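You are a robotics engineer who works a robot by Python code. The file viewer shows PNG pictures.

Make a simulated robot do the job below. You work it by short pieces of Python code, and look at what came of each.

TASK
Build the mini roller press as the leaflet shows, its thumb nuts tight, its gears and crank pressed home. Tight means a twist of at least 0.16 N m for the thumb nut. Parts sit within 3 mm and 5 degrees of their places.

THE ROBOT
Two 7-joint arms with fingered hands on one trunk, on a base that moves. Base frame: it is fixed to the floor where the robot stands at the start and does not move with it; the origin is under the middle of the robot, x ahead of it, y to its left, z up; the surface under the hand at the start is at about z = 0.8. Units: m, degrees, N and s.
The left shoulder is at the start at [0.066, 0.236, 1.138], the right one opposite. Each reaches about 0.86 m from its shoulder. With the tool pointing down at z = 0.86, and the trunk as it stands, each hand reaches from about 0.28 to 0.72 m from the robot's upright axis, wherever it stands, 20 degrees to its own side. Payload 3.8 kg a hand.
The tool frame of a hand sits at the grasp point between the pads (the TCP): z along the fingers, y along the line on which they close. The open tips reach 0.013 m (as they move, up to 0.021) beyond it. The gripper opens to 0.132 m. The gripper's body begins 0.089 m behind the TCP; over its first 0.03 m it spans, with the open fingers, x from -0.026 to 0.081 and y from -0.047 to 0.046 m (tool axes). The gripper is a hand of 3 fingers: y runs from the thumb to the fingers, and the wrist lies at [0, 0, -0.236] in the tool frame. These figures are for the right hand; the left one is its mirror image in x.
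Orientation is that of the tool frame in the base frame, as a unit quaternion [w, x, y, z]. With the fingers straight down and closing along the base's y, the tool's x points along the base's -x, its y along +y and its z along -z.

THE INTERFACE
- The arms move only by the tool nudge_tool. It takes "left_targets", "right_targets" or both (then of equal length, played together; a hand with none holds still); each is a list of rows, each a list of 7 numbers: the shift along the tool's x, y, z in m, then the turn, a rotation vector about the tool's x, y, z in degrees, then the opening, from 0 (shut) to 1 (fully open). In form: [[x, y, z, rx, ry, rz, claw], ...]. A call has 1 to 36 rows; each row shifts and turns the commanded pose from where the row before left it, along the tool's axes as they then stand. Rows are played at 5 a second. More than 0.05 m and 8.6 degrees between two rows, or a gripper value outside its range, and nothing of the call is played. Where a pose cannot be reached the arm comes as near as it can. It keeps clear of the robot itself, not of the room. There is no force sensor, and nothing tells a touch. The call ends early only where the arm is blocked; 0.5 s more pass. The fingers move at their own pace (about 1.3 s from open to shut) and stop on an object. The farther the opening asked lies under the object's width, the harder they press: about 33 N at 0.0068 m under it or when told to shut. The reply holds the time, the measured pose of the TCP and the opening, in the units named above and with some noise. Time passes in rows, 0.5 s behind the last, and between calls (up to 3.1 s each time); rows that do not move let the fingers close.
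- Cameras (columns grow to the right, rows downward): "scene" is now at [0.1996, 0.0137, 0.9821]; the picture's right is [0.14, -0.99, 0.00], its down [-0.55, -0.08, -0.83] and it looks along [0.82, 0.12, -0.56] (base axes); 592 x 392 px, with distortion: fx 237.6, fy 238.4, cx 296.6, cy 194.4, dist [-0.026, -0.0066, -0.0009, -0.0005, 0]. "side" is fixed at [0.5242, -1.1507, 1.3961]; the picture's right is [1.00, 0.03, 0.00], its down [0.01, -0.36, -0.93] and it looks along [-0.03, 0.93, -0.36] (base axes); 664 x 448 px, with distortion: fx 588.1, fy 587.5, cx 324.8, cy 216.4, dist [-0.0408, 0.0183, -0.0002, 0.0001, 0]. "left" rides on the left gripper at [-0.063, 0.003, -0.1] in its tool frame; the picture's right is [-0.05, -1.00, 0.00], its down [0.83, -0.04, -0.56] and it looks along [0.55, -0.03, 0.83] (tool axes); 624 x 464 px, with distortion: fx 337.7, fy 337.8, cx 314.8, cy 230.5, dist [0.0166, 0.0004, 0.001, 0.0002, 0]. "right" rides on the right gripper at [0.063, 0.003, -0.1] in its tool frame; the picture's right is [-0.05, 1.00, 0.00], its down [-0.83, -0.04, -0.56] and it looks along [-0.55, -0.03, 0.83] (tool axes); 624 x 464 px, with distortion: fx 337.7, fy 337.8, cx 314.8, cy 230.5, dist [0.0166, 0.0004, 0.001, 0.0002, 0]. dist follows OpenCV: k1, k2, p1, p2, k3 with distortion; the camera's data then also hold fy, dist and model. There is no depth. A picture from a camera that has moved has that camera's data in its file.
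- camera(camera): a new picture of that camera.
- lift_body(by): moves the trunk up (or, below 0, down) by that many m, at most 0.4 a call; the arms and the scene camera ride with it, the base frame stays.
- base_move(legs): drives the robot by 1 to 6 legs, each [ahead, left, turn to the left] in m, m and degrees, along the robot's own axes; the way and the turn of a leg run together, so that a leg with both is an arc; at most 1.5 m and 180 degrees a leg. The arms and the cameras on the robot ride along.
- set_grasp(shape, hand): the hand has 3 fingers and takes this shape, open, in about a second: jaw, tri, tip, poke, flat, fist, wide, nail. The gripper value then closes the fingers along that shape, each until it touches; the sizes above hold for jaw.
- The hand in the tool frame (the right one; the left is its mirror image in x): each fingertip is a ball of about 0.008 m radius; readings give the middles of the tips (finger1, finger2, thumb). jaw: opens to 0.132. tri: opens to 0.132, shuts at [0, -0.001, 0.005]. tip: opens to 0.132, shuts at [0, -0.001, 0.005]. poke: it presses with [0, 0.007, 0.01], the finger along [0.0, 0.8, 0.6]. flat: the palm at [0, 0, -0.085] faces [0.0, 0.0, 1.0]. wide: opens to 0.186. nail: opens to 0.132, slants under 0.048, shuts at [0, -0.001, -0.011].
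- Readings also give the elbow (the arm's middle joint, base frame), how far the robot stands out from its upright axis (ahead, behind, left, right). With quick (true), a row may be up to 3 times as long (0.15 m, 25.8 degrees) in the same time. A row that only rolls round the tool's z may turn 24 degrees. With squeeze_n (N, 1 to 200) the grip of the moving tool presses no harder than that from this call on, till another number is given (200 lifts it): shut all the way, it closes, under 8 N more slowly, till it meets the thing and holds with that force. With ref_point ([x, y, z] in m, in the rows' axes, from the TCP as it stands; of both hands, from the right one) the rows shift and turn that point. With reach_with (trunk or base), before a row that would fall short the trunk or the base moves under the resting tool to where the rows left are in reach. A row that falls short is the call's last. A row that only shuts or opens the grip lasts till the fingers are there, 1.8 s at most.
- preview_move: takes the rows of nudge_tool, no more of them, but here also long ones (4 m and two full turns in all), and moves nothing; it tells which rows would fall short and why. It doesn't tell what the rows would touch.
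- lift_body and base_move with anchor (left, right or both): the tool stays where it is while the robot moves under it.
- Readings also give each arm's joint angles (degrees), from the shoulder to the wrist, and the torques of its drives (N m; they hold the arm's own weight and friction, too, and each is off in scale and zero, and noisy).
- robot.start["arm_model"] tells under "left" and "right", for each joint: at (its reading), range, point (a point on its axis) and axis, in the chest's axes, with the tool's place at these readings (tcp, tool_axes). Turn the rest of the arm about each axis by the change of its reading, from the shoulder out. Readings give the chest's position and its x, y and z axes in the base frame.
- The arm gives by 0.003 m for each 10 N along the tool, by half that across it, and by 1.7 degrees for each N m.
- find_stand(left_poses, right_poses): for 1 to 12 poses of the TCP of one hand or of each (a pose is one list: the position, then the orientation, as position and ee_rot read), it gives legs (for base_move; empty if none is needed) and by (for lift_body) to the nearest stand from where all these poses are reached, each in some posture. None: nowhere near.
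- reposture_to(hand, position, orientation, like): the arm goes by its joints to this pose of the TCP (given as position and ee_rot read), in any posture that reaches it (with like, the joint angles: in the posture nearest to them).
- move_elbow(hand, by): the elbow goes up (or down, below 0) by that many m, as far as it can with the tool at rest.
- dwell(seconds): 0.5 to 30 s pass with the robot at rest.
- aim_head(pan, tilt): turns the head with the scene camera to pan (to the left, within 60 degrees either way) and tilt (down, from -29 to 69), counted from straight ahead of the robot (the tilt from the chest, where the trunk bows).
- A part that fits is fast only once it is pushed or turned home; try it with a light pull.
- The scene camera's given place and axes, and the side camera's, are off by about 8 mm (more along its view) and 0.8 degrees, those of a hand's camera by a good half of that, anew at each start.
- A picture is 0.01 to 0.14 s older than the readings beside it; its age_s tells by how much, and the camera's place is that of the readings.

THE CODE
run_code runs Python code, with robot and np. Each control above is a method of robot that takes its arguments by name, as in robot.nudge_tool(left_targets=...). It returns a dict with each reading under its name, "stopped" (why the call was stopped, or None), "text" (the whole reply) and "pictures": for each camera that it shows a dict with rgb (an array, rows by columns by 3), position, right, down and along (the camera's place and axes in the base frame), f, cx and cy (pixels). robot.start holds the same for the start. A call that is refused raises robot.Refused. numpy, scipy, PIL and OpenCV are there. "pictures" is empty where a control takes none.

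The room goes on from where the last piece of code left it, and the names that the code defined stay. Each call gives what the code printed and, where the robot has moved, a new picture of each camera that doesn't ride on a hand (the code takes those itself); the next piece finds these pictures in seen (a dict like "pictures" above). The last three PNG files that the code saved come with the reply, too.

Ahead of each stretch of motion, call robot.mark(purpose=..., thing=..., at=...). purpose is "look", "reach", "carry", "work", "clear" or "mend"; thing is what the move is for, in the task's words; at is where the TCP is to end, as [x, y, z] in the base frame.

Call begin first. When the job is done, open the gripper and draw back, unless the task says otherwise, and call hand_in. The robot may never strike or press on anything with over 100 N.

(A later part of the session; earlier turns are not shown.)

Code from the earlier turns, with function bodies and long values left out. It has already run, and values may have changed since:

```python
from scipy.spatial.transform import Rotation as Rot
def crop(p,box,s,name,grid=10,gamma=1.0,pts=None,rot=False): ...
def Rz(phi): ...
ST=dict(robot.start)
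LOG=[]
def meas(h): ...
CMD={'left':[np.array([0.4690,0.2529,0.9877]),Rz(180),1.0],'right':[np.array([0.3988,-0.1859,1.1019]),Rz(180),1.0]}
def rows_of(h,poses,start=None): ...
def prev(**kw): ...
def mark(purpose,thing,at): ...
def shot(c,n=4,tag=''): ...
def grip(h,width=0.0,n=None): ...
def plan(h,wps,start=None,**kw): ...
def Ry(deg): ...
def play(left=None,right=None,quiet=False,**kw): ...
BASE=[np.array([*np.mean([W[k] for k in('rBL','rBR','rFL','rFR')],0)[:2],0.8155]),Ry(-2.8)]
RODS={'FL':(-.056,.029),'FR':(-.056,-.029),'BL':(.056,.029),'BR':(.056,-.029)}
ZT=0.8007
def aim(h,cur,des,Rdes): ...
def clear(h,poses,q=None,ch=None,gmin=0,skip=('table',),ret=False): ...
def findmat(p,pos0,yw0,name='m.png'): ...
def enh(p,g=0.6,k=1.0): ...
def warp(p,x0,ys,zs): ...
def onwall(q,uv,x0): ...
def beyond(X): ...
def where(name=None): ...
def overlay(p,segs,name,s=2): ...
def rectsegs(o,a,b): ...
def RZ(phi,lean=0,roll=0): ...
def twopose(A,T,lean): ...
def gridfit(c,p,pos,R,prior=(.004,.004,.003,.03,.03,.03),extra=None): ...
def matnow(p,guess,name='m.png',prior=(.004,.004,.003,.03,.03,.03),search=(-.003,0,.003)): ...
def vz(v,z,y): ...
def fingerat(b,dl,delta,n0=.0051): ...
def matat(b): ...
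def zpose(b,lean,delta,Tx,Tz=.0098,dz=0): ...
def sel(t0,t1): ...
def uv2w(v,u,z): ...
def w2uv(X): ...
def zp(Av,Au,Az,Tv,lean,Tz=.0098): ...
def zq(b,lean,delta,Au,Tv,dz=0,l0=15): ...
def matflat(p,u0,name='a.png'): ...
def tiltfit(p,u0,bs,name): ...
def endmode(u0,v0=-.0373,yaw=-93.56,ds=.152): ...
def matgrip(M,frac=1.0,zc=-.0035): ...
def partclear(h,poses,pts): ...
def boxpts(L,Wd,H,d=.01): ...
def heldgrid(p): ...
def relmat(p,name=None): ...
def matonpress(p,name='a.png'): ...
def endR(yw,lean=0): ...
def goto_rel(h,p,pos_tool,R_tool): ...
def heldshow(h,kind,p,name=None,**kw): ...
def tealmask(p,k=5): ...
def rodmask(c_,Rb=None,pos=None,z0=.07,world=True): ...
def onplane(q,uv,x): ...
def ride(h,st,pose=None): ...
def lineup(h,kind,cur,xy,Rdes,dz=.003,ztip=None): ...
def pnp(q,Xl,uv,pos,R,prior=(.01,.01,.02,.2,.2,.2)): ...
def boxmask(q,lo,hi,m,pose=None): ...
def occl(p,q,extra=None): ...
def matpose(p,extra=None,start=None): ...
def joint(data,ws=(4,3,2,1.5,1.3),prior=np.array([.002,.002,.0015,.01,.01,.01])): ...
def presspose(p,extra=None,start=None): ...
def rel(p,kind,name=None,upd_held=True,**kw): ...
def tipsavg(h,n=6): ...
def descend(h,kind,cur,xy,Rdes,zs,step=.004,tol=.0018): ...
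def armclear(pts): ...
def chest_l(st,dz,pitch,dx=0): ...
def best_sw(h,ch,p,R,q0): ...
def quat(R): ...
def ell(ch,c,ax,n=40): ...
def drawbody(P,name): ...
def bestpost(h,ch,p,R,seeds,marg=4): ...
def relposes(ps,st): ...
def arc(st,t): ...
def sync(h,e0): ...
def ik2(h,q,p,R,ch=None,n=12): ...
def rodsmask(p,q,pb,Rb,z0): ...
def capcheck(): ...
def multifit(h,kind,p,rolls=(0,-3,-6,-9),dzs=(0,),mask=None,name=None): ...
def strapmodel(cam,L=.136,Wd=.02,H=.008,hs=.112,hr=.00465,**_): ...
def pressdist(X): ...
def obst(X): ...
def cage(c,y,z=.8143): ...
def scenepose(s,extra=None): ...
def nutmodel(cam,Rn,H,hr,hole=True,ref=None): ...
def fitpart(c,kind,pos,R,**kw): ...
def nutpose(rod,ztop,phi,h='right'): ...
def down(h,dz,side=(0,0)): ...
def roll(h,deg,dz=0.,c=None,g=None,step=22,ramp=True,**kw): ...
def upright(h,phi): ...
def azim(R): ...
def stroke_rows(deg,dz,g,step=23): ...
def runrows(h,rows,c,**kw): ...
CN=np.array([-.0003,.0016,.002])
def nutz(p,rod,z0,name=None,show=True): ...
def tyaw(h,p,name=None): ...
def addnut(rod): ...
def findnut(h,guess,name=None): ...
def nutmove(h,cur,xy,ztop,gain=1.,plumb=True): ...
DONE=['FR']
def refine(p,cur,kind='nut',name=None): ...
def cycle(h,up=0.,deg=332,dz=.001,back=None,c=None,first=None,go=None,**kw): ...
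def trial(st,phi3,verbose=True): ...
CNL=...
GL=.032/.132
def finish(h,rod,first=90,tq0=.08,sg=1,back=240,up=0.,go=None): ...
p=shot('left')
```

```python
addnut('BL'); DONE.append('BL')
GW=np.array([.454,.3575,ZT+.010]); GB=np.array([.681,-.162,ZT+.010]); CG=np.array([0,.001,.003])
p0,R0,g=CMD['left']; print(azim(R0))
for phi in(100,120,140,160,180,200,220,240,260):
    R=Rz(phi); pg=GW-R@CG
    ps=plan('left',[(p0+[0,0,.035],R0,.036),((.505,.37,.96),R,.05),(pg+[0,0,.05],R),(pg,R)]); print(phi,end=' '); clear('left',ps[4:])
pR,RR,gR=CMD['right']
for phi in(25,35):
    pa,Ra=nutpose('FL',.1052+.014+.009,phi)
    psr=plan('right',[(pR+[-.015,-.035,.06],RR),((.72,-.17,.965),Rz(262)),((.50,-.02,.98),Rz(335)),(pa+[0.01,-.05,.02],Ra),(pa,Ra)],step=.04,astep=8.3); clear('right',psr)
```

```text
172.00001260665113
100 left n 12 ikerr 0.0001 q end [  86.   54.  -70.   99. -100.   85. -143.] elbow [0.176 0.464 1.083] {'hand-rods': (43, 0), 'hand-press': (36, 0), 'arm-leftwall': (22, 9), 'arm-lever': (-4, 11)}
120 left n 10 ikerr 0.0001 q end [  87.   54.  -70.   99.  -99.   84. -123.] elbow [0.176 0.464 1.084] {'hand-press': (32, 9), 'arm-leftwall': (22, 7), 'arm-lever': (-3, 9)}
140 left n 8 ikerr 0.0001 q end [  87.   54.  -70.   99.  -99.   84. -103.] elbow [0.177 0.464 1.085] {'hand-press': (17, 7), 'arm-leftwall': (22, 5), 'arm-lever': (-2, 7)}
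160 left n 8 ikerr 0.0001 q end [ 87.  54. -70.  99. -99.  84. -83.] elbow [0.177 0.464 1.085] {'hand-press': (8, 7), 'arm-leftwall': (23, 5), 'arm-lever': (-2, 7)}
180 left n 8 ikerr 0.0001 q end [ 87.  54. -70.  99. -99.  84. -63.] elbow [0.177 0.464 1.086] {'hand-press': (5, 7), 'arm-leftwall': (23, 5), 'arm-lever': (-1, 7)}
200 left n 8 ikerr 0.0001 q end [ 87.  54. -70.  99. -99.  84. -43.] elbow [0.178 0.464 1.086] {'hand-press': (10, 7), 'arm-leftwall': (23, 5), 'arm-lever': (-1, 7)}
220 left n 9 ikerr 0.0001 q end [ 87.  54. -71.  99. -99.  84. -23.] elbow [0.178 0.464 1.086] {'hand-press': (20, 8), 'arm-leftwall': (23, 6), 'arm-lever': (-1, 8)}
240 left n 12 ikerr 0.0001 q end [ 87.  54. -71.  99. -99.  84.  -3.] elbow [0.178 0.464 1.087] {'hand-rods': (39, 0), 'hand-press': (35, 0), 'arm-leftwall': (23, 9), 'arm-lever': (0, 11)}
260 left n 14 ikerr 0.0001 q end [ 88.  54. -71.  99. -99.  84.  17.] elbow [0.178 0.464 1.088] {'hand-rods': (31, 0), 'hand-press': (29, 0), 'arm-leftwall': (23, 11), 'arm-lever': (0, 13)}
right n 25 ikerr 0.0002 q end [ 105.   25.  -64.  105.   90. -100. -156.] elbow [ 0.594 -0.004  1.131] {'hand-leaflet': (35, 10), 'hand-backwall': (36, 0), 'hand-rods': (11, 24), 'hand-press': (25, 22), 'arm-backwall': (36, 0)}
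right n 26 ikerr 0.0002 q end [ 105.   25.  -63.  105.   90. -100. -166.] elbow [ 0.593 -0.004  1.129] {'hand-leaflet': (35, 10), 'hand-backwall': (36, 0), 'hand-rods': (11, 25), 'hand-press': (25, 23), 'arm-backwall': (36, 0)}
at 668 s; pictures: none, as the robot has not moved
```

```python
mark('clear','thumb nut',(.52,.37,.97))
grip('left',.034,12)
p0,R0,g=CMD['left']
psl=plan('left',[(p0+[0,0,.04],R0,.036),((.52,.37,.975),R0,.05)],step=.035); clear('left',psl)
err=np.array([-.002,.003,.001])
pa,Ra=nutpose('FL',.1052+.014+.010,33); pa=pa-err; Ra=Rot.from_rotvec(np.radians([-.35,-.1,0])).as_matrix()@Ra
psr=plan('right',[(pR+[-.015,-.035,.06],RR),((.72,-.17,.965),Rz(262)),((.50,-.02,.98),Rz(335)),(pa+[0.01,-.05,.022],Ra),(pa,Ra)],step=.04,astep=8.3); clear('right',psr)
prev(right=psr,left=psl+[psl[-1]]*(len(psr)-len(psl)))
```

```text
width 0.0353 tips [[-0.0117, 0.0245, 0.0062], [0.0122, 0.0246, 0.0045], [0.0004, -0.0257, 0.004]]
left n 8 ikerr 0.0001 q end [104.  48. -64.  81. -88.  99. -79.] elbow [0.233 0.439 1.163] {'hand-rods': (18, 0), 'hand-press': (10, 0)}
right n 26 ikerr 0.0002 q end [ 105.   25.  -63.  105.   90. -101. -164.] elbow [ 0.595 -0.005  1.13 ] {'hand-leaflet': (35, 10), 'hand-backwall': (36, 0), 'hand-rods': (9, 25), 'hand-press': (25, 24), 'arm-backwall': (36, 0)}
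every row is in reach
at 670 s; pictures: scene, side
```

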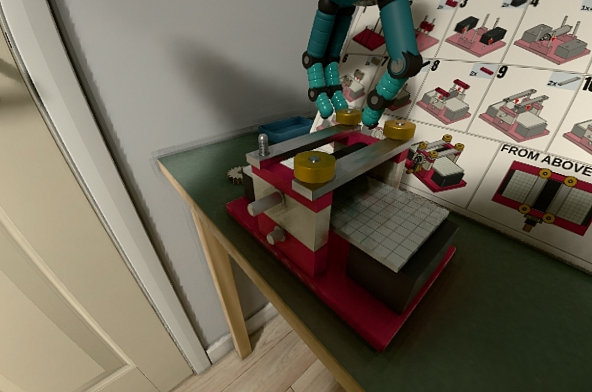

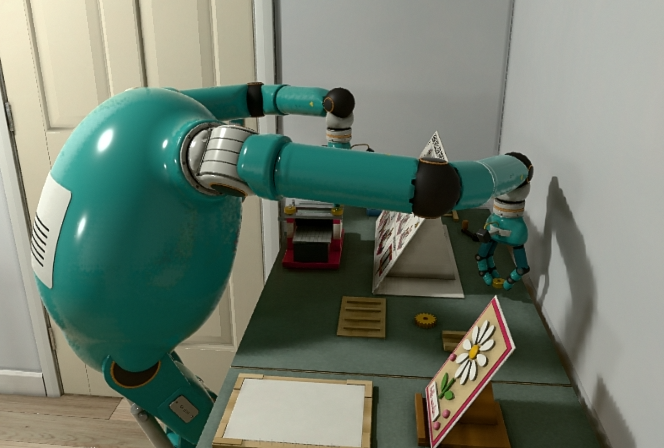

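```python
mark('carry','thumb nut',nutpose('FL',.109,33)[0])
play(right=psr,left=psl)
p=shot('right'); cur=rel(p,'nut','a.png'); cur2=refine(p,cur)
s=shot('scene'); crop(s,(220,90,320,170),9,'c.png',gamma=.8);
```

```text
left t 675.5 pos [0.5184 0.3693 0.9749] err mm [-1.6 -0.7 -0.1] rot err [ 0.43 -0.34  0.21] w 0.0504 q [104.8, 48.5, -65.1, 82.1, -87.5, 98.4, -78.0] elb [0.2317, 0.4393, 1.1636] tq [16.24, 6.5, 6.93, 0.33, -0.05, -0.01, -0.25]
right t 675.5 pos [0.393  0.2135 0.9447] err mm [-1.5  4.9 -1.6] rot err [0.35 0.1  0.24] w 0.0182 q [107.9, 26.7, -66.8, 105.2, 91.9, -96.5, -164.7] elb [0.5947, -0.0053, 1.1459] tq [13.06, 6.07, 5.4, 0.6, -0.3, 0.15, 0.11]
held [1.   2.16 1.85] [129.86  -0.32  -2.93] inl 0.68
base [0.4502 0.1781 0.8166] [-2.77 -0.15 -0.15] med 0.12 n 109 | part top [-55.9   31.18 126.45] bottom [-55.83  31.93 112.47] [165.86  -0.48  -3.07]
refined [0.4502 0.1781 0.8166] [-2.77 -0.15 -0.15] inl 0.00 n 0 part top [-55.9   31.18 126.45]
at 675 s; pictures: scene, side, a.png, c.png
```

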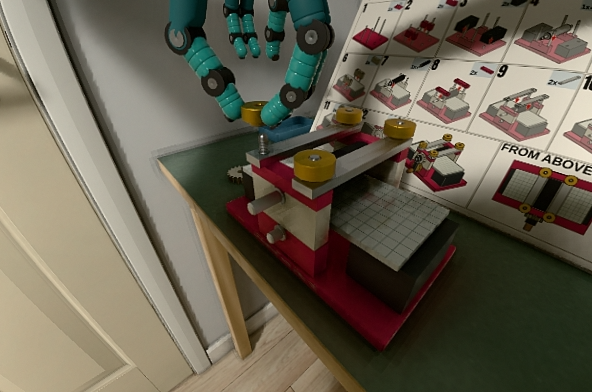

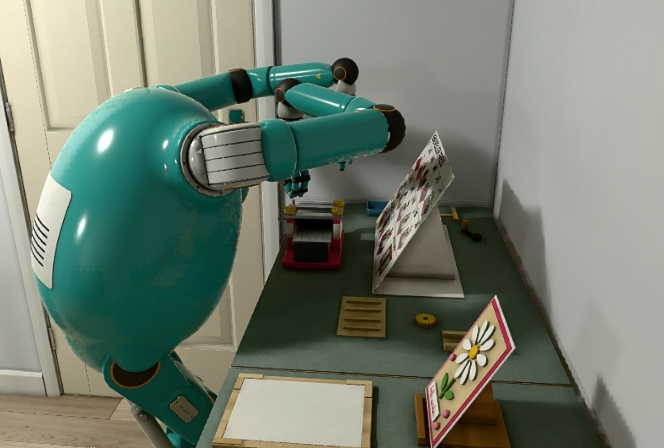

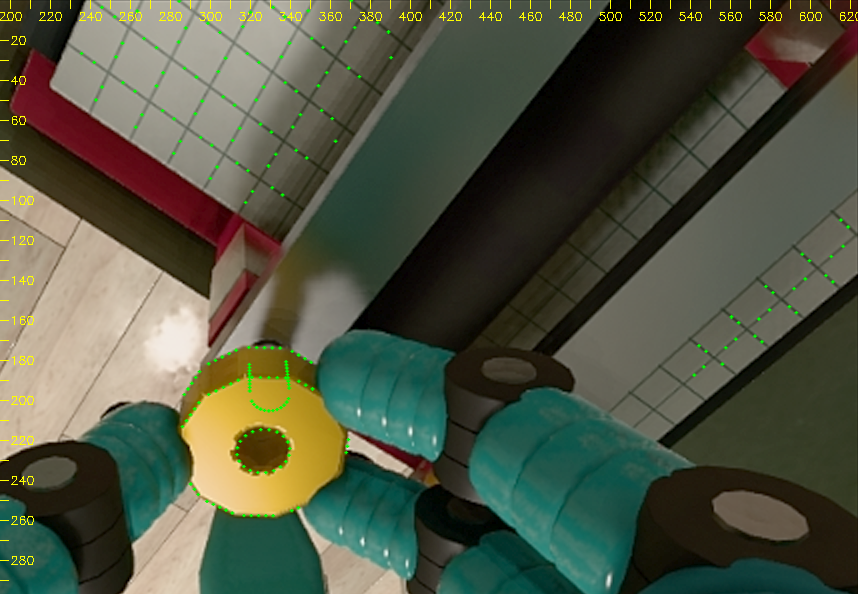

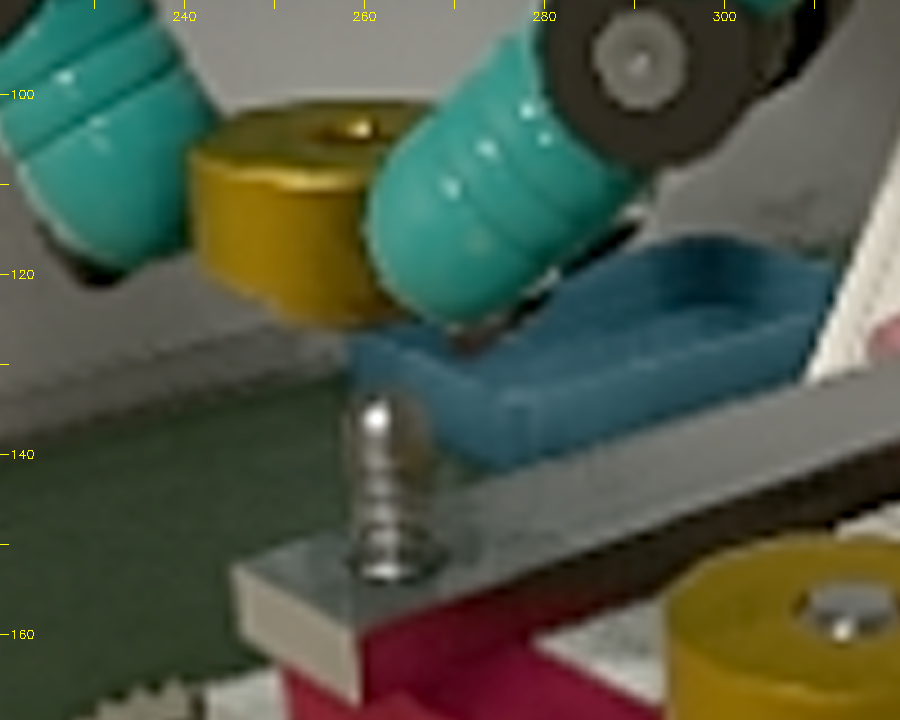

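```python
xy=np.array(RODS['FL']); Ra=cur[1]
rv=np.cross(Ra[:,2],[0,0,1]); Rdes=Rot.from_rotvec(rv*.7).as_matrix()@Ra
des=np.r_[xy,.1052+.0015]+Rdes[:,2]*.014; des[:2]+=(cur[0][:2]-des[:2])*.15
pa,Rc=aim('right',cur,des,Rdes)
play(right=plan('right',[(pa,Rc)],step=.004)); p=shot('right'); cur=rel(p,'nut','a.png')
s=shot('scene'); crop(s,(220,90,320,170),9,'c.png',gamma=.8);
```

```text
right t 676.5 pos [0.3929 0.2104 0.9382] err mm [-1.5  3.8 -2.3] rot err [ 0.33 -0.13  0.14] w 0.0182 q [107.7, 25.8, -67.6, 103.7, 92.8, -97.4, -165.3] elb [0.5892, 0.001, 1.143] tq [13.73, 5.43, 5.33, 0.67, -0.34, -0.04, 0.1]
held [1.07 2.13 1.72] [129.87   0.22  -3.26] inl 0.71
base [0.4503 0.1781 0.817 ] [-2.74 -0.17 -0.12] med 0.13 n 107 | part top [-55.33  28.52 120.18] bottom [-55.09  28.77 106.18] [165.83   0.67  -1.21]
at 677 s; pictures: scene, side, a.png, c.png
```

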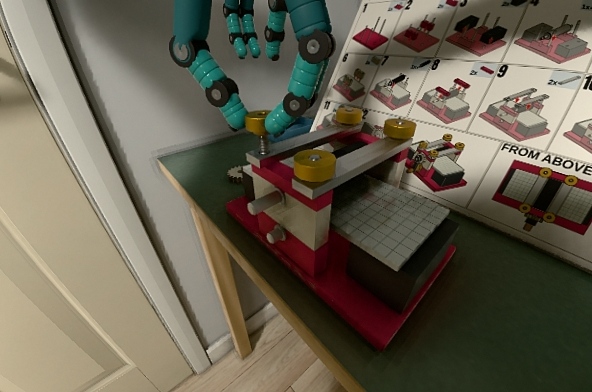

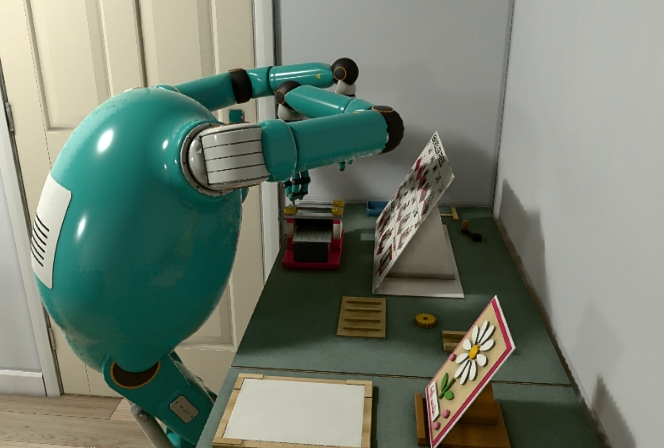

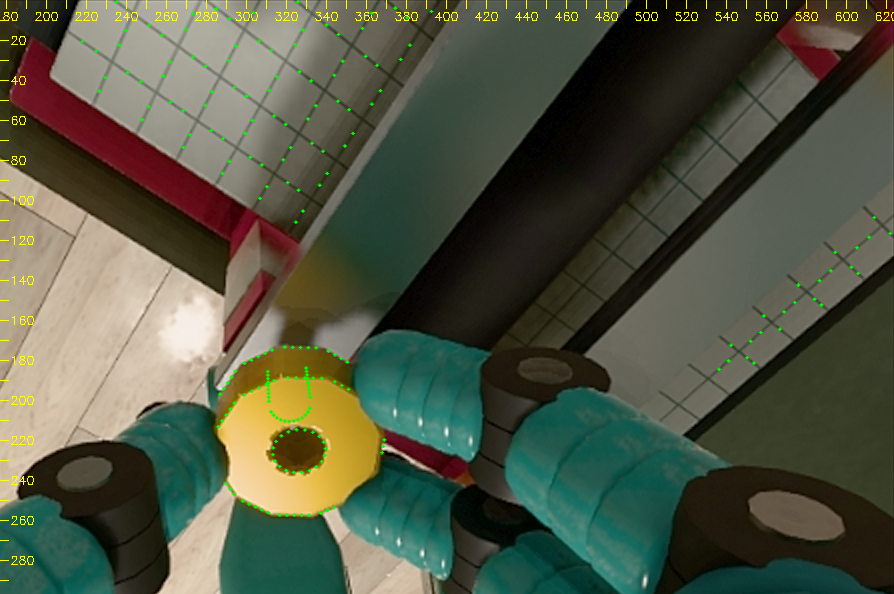

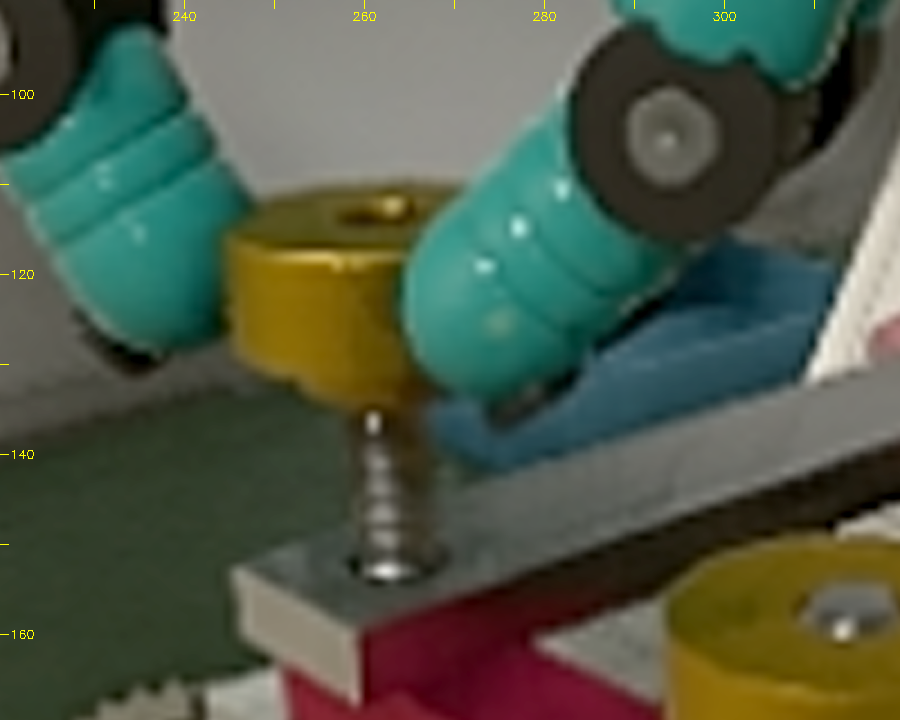

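```python
p0,R0,g=CMD['right']; d=np.array([-.0006,.0002,0])
play(right=[(p0+d-[0,0,z],R0,g) for z in(0,.001,.0025,.004,.005)]); p=shot('right'); cur=rel(p,'nut','a.png')
if cur[0][2]<.1162:
    e=(xy-cur[0][:2]+cur[1][:2,2]*.007)*.5
    cur=down('right',cur[0][2]-.109+.0012,e)
s=shot('scene'); crop(s,(220,90,320,170),9,'c.png',gamma=.8);
```

```text
right t 677.8 pos [0.3926 0.2128 0.9341] err mm [-1.2  6.  -1.4] rot err [ 0.36 -0.24  0.14] w 0.0182 q [107.3, 25.7, -67.9, 103.7, 92.2, -97.0, -165.3] elb [0.5923, -0.0009, 1.1439] tq [13.19, 5.3, 5.22, 0.63, -0.32, 0.01, 0.02]
held [1.07 2.14 1.75] [126.94  -0.32  -3.38] inl 0.74
base [0.4499 0.1788 0.8156] [-2.75 -0.11 -0.12] med 0.13 n 100 | part top [-55.85  29.13 115.42] bottom [-55.67  29.44 101.42] [162.87   0.33  -1.46]
right t 680.4 pos [0.3933 0.2114 0.9267] err mm [-0.3  4.7 -1.2] rot err [ 0.44 -0.09  0.25] w 0.0186 q [106.6, 25.5, -68.5, 103.9, 91.4, -96.6, -165.2] elb [0.5907, -0.0023, 1.1364] tq [12.71, 6.05, 5.22, 0.73, -0.28, 0.07, 0.05]
held [0.88 2.28 1.69] [131.87   0.73  -4.15] inl 0.69
base [0.4504 0.1779 0.8171] [-2.7  -0.46  0.08] med 0.15 n 97 | part top [-56.22  28.37 108.83] bottom [-55.89  28.82  94.84] [167.83   0.92  -2.08]
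at 682 s; pictures: scene, side, a.png, c.png
```

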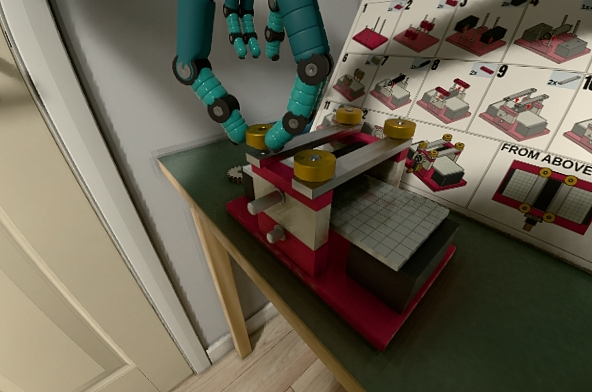

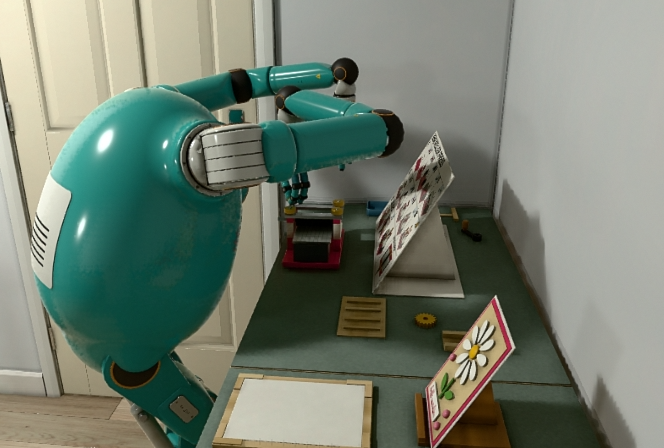

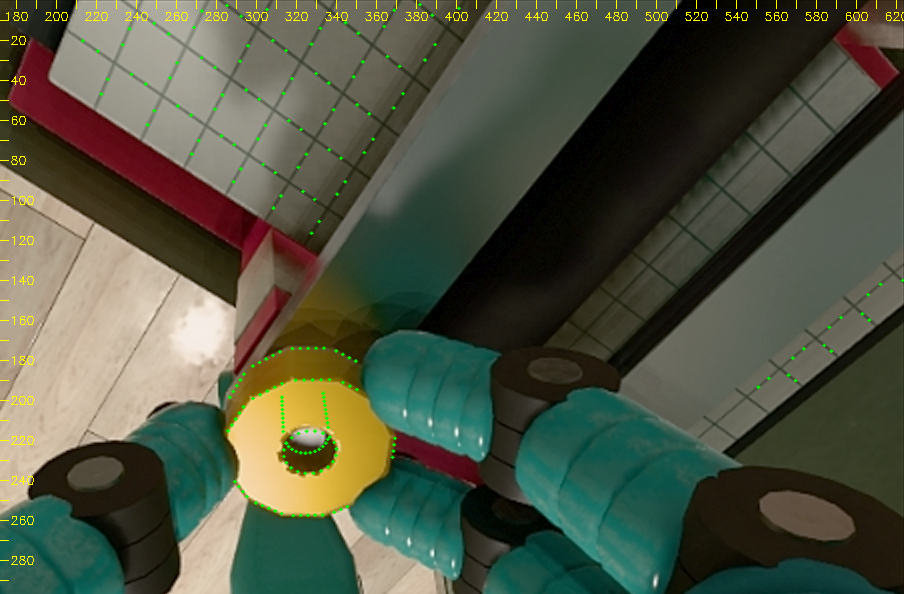

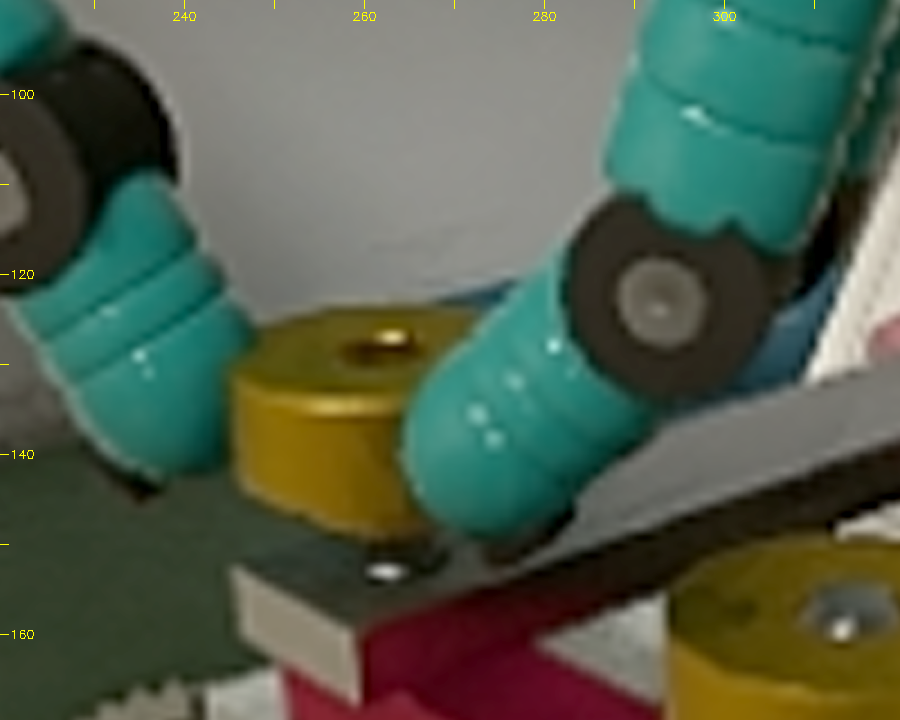

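```python
p0,R0,g=CMD['right']; c=np.array([.0005,.0021,.004]); ph=azim(meas('right')[1])
mark('work','thumb nut',p0-[0,0,.004])
ps=[]
for k,(an,t) in enumerate([(4,0),(12,0),(20,0),(28,.33),(36,.67),(44,1)]):
    Ra_=Ry(-an)@R0; Rb_=upright('right',ph-an); Rk=Rot.from_rotvec(Rot.from_matrix(Rb_@Ra_.T).as_rotvec()*t).as_matrix()@Ra_
    ps.append((p0+R0@c-Rk@c-[0,0,.0003],Rk,g))
print(np.round(rows_of('right',ps),4)[:,3:6])
play(right=ps); CN=np.array([.0001,.0018,.002])
runrows('right',stroke_rows(288,.0009,0.,step=20),CN)
p=shot('right'); top,y,ct=nutz(p,'FL',.108,'a.png')
s=shot('scene'); crop(s,(220,90,320,170),9,'c.png',gamma=.8);
```

```text
[[ 0.1072 -0.1387  3.9962]
 [ 0.2144 -0.2775  7.9923]
 [ 0.2144 -0.2775  7.9923]
 [ 0.6952  0.2204  8.0017]
 [ 0.6327  0.3475  8.0057]
 [ 0.5422  0.4467  8.0077]]
right t 683.3 pos [0.3934 0.2125 0.9267] err mm [-1.7  5.3 -0.9] rot err [ 0.58  0.12 -0.  ] w 0.0178 q [106.4, 27.0, -68.5, 106.0, 90.2, -94.8, -120.4] elb [0.5975, -0.0058, 1.1387] tq [12.25, 6.4, 4.11, 0.39, -0.23, -0.65, 0.1]
right t 686.9 pos [0.3937 0.209  0.9258] err mm [ 0.5  2.8 -0.9] rot err [-0.19  0.07 -0.15] w 0.0181 q [106.8, 26.8, -69.1, 105.8, 90.9, -94.7, 167.9] elb [0.5946, -0.0065, 1.1403] tq [12.43, 4.51, 4.95, -0.17, -0.51, 0.3, 0.08]
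nut top [-55.8   28.82 108.64] yaw 10.2 in tool [2.01 1.57 0.18] inl 0.76 | press [0.4509 0.18   0.8171] [-2.74 -0.14 -0.41] 129
at 688 s; pictures: scene, side, a.png, c.png
```

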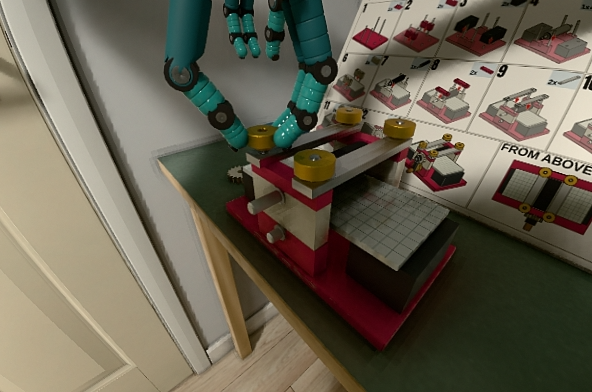

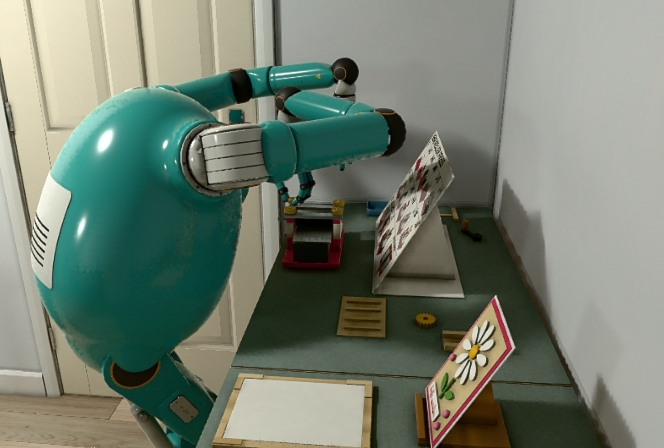

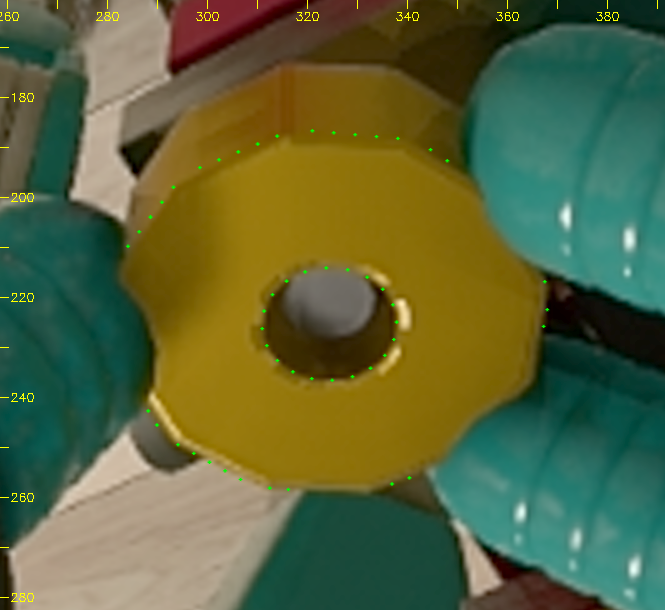

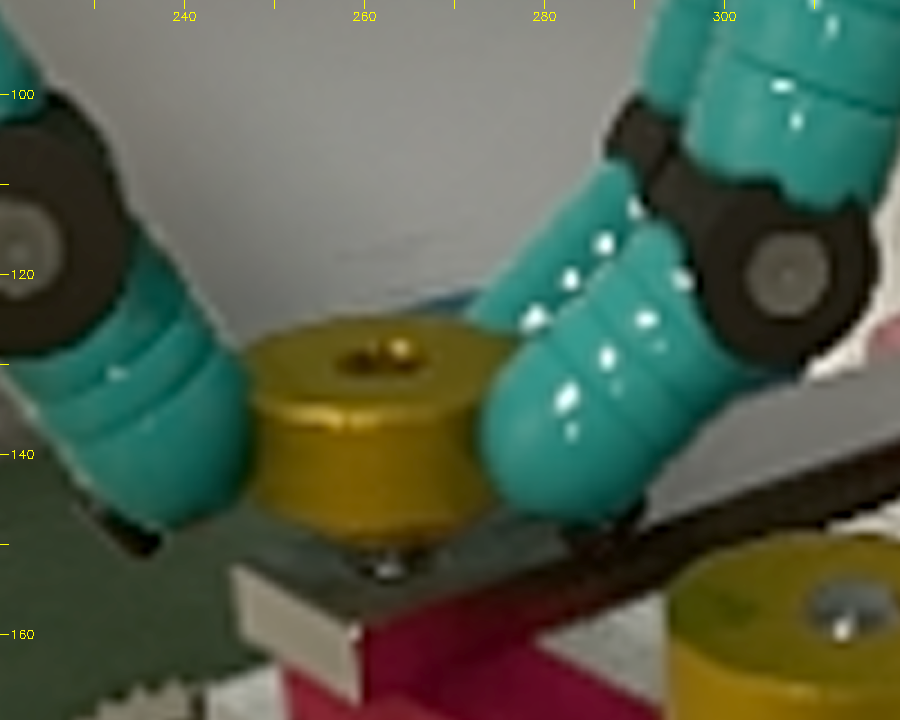

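```python
cycle('right',up=.0007,first=[[.0004,0,-.001,0,0,0,0.]],go=GL)
p=shot('right'); top,y,ct=nutz(p,'FL',.107,'a.png')
if top[2]<.1078:
    cycle('right',up=float(np.clip(.0018-ct[2],-.0005,.001))*.7,go=GL)
    p=shot('right'); top,y,ct=nutz(p,'FL',.1058,'a.png')
s=shot('scene'); crop(s,(220,100,340,180),8,'c.png',gamma=.8);
```

```text
right t 700.7 pos [0.3926 0.2103 0.925 ] err mm [-0.8  3.7 -2.4] rot err [ 0.38  0.   -0.21] w 0.018 q [106.5, 26.8, -68.9, 106.2, 90.2, -94.5, 167.9] elb [0.5995, -0.0059, 1.1355] tq [12.68, 5.38, 5.27, 1.08, -0.26, 0.03, 0.11]
nut top [-55.82  28.82 107.46] yaw 9.5 in tool [0.82 2.37 0.32] inl 0.75 | press [0.4491 0.1773 0.8184] [-2.68 -0.12 -0.51] 126
right t 710.9 pos [0.3937 0.2107 0.9221] err mm [ 0.3  4.1 -5. ] rot err [ 0.03 -0.07 -0.05] w 0.0191 q [106.6, 26.8, -69.6, 105.9, 90.5, -94.0, 167.8] elb [0.5988, -0.0095, 1.1371] tq [12.8, 5.19, 5.54, 0.6, 0.05, 0.05, 0.08]
nut top [-55.73  28.81 106.44] yaw 19.6 in tool [ 0.87  2.11 -0.4 ] inl 0.80 | press [0.4503 0.1785 0.817 ] [-2.69 -0.32 -0.4 ] 134
at 712 s; pictures: scene, side, a.png, c.png
```

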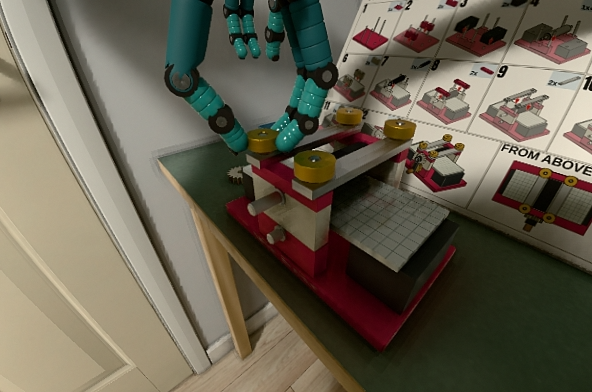

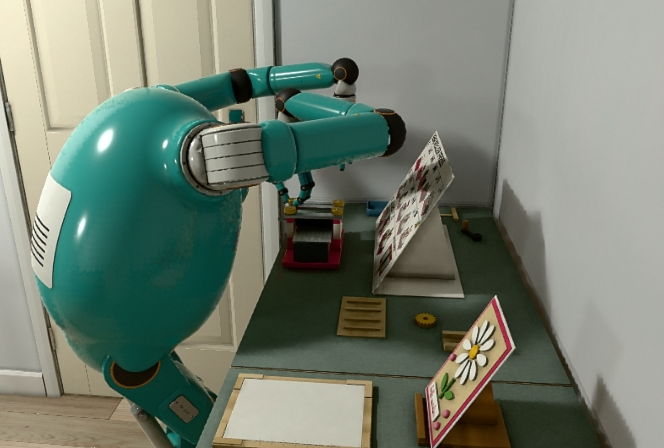

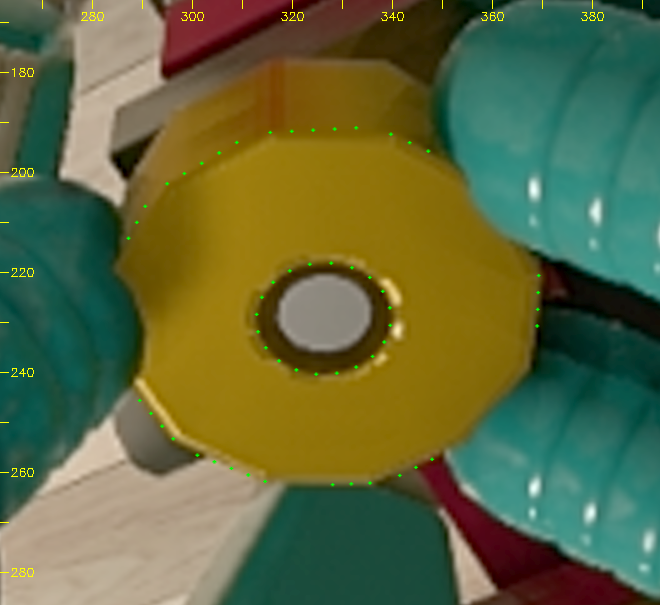

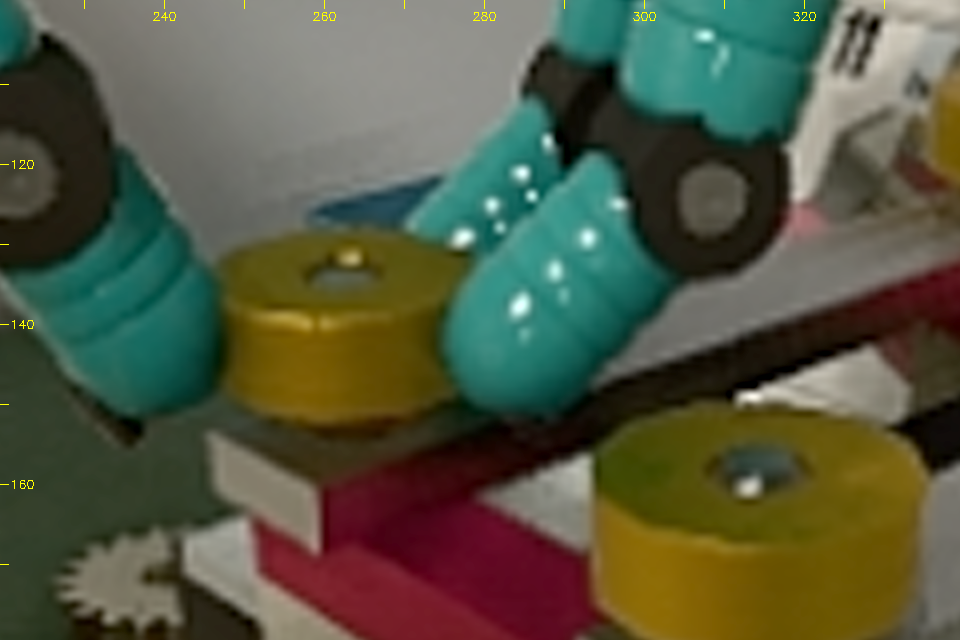

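```python
cycle('right',up=.0016,dz=.0006,go=GL)
p=shot('right'); top,y,ct=nutz(p,'FL',.1048,'b.png'); tyaw('right',p)
if ST['right_joint torques'][6]<.2: finish('right','FL',first=85,back=260,up=float(np.clip(.0012-ct[2],-.0005,.001))*.7,go=GL)
```

```text
right t 724.1 pos [0.392  0.2101 0.923 ] err mm [-1.4  3.5 -5.1] rot err [ 0.03 -0.07 -0.05] w 0.0171 q [106.7, 26.7, -69.2, 105.9, 90.5, -94.5, 167.9] elb [0.5982, -0.0042, 1.1395] tq [13.92, 6.75, 6.48, -0.21, -0.66, 0.18, 0.08]
nut top [-55.77  28.8  105.06] yaw 10.4 in tool [1.12 2.15 2.11] inl 0.85 | press [0.4489 0.1783 0.8172] [-2.66 -0.28 -0.35] 131
  in tool [0.67 2.3  2.74] yaw 9.0 inl 0.88 tips [[11.3, 18.1, 5.5], [-11.5, 17.8, 5.0], [0.4, -17.9, 3.9]] tq7 0.08
right t 732.0 pos [0.3965 0.2104 0.9252] err mm [-0.1  5.5 -2.4] rot err [0.23 0.05 0.07] w 0.0194 q [106.2, 27.1, -69.0, 105.9, 90.3, -94.6, -7.7] elb [0.5972, -0.0098, 1.1369] tq [13.47, 4.52, 5.15, 0.56, -0.03, 0.04, 0.07]
  in tool [0.61 1.18 3.12] yaw 27.6 inl 0.93 tips [[11.6, 16.2, 4.5], [-11.5, 17.8, 5.0], [0.2, -19.2, 4.2]] tq7 0.07
right t 734.3 pos [0.3949 0.2087 0.9231] err mm [-0.9  4.6 -4.4] rot err [0.27 0.23 0.42] w 0.0187 q [105.8, 27.2, -68.5, 106.5, 90.0, -95.0, 28.2] elb [0.6004, -0.0106, 1.1353] tq [13.89, 6.13, 5.99, 0.27, -0.39, -0.01, 0.15]
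  in tool [-0.09  1.69  3.3 ] yaw 11.9 inl 0.87 tips [[12.2, 15.0, 4.4], [-11.5, 17.8, 5.0], [-0.3, -17.0, 3.0]] tq7 0.15
turned 121 net torque 0.07
at 735 s; pictures: scene, side, b.png, a.png
```

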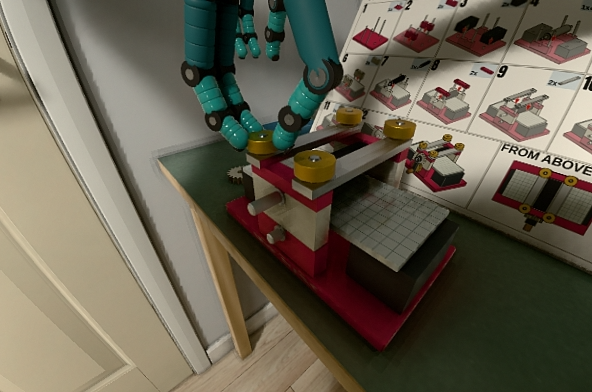

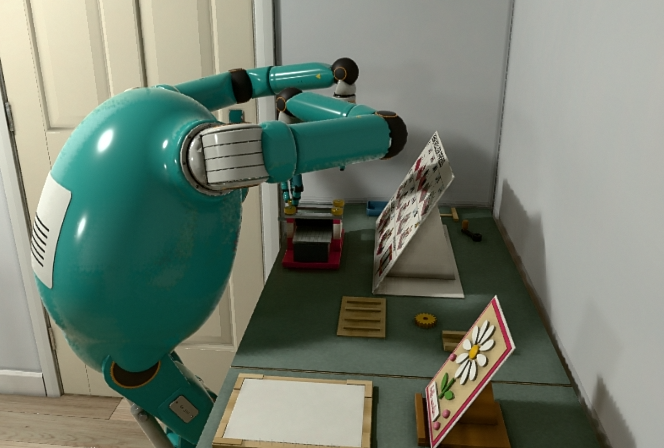

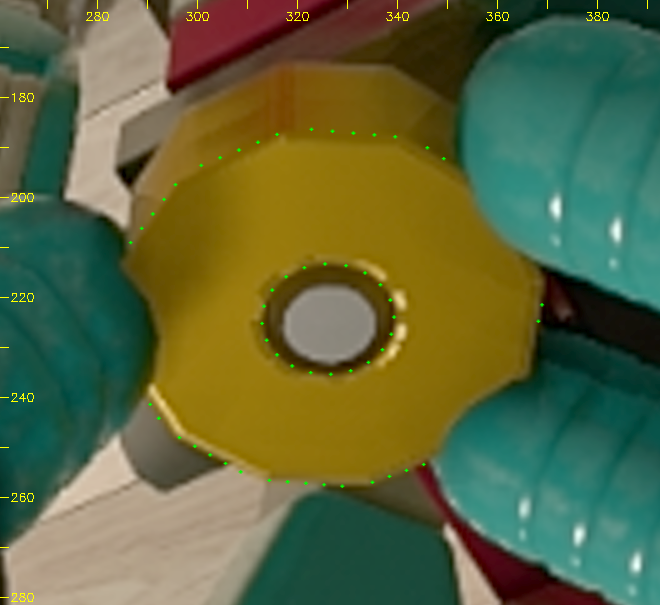

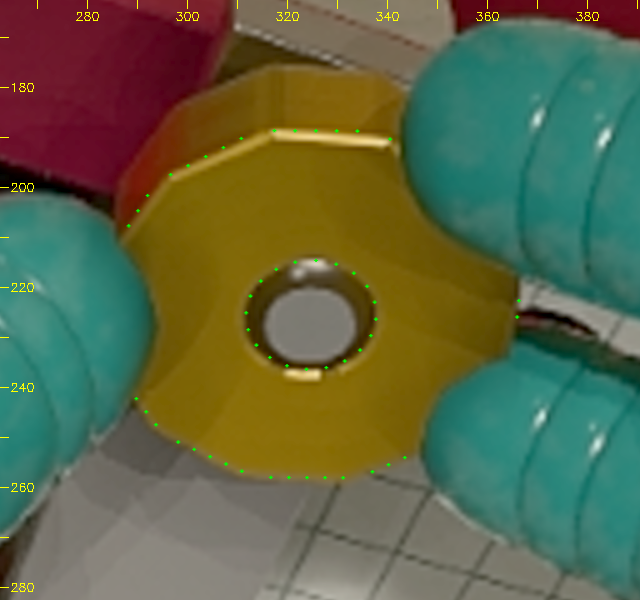

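```python
runrows('right',[[0,0,.0008,0,0,2,0.],[0,0,.0007,0,0,2,0.],[0,0,0,0,0,0,0.]]+stroke_rows(15,.0002,0.,step=4),CN,squeeze_n=28); p=shot('right'); y1=tyaw('right',p,'a.png'); nutz(p,'FL',.104);
```

```text
right t 739.6 pos [0.3952 0.2089 0.9246] err mm [ 0.   4.9 -1.2] rot err [ 0.21 -0.09  0.74] w 0.0182 q [106.3, 27.2, -69.2, 106.4, 90.4, -94.3, 47.0] elb [0.5979, -0.0124, 1.1387] tq [12.75, 6.75, 5.51, -0.16, -0.84, -0.06, 0.3]
  in tool [-0.28  1.7   2.64] yaw 9.8 inl 0.80 tips [[12.2, 15.0, 4.4], [-11.3, 16.1, 4.4], [-0.3, -17.0, 3.0]] tq7 0.3
nut top [-55.96  28.97 104.31] yaw 15.0 in tool [-0.45  1.69  2.93] inl 0.80 | press [0.4499 0.1793 0.817 ] [-2.76 -0.1  -0.03] 22
at 740 s; pictures: scene, side, a.png
```

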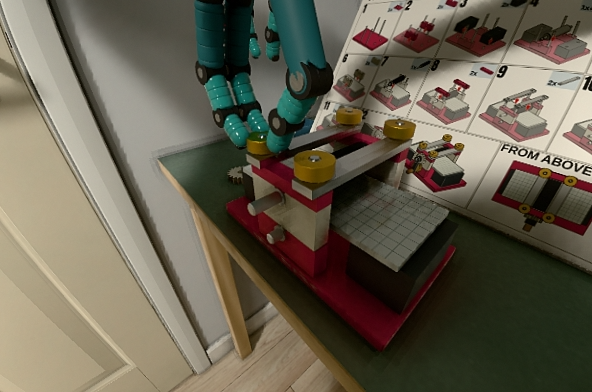

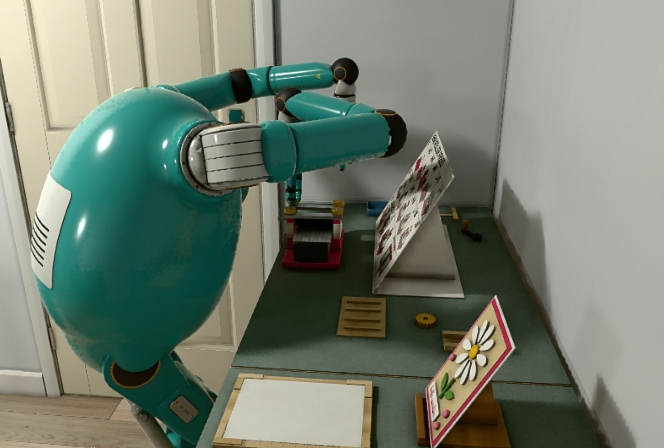

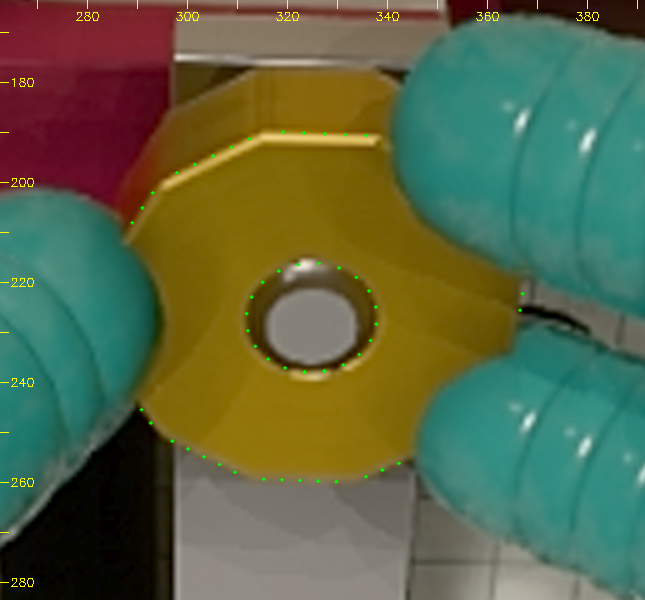

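```python
runrows('right',stroke_rows(10,0,0.,step=3.4),CN); p=shot('right'); y1=tyaw('right',p,'a.png'); nutz(p,'FL',.104);
```

```text
right t 744.1 pos [0.3934 0.2076 0.9235] err mm [-1.5  3.6 -2.3] rot err [0.36 0.38 1.22] w 0.0185 q [106.1, 27.2, -69.0, 106.6, 90.3, -94.3, 56.6] elb [0.5974, -0.0115, 1.1355] tq [13.05, 8.05, 5.57, -2.26, -1.03, -0.54, 0.44]
  in tool [-1.14  2.22  2.11] yaw 18.0 inl 0.86 tips [[12.0, 13.7, 3.7], [-11.8, 16.8, 5.0], [-0.3, -17.0, 3.0]] tq7 0.44
nut top [-56.    29.12 104.39] yaw 13.9 in tool [-2.02  2.12  3.46] inl 0.82 | press [0.4501 0.18   0.8165] [-2.73 -0.06  0.24] 7
at 744 s; pictures: scene, side, a.png
```

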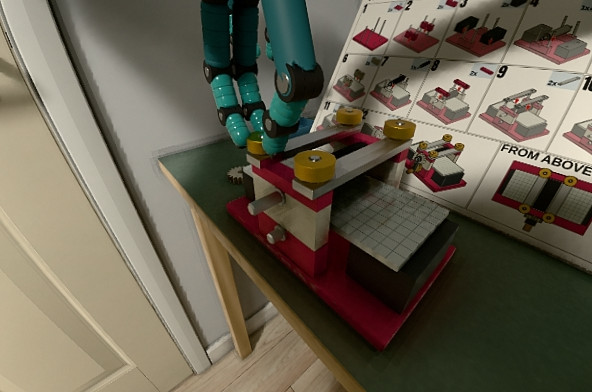

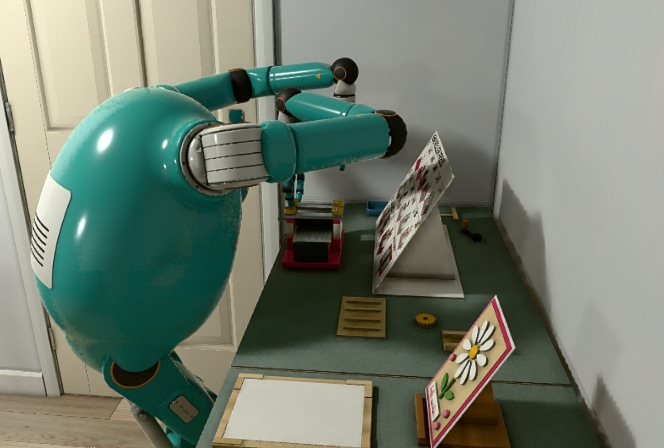

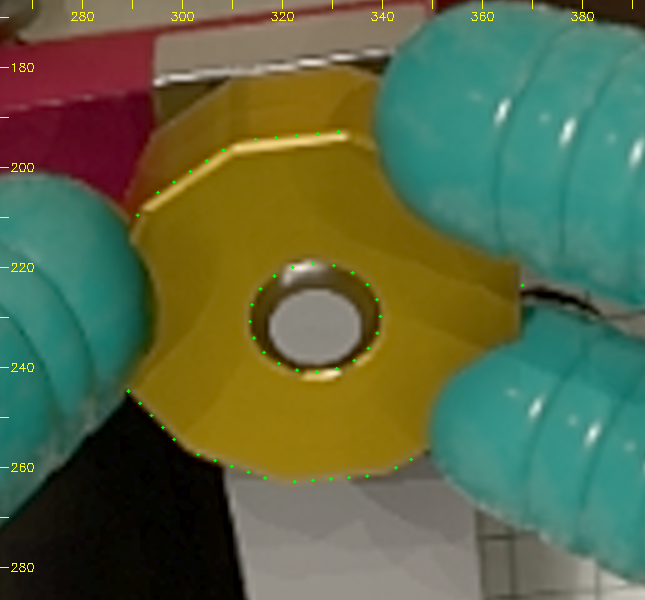

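```python
addnut('FL'); DONE.append('FL')
RH={'right':np.array([[0,0,1],[0,-1,0],[1,0,0.]]),'left':np.array([[0,0,1],[0,1,0],[-1,0,0.]])}
def shaftpose(h,z,x,rollz=0):
    return BASE[0]+BASE[1]@np.array([x,0,z]),BASE[1]@RH[h]@Ry(rollz)
for h,z in(('right',.0264),('left',.0646)):
    ps=[list(np.r_[a,quat(b)]) for a,b in(shaftpose(h,z,-.08),shaftpose(h,z,-.125))]
    r=robot.find_stand(**{h+'_poses':[[float(v) for v in w] for w in ps]}); print(r['text'])
sd=shot('side'); crop(sd,(0,0,332,448),2,'a.png',grid=20);
```

```text
legs: [[0.0, 0.15, 0.0]]
by: 0.0
legs: []
by: 0.0
at 748 s; pictures: scene, side, a.png
```

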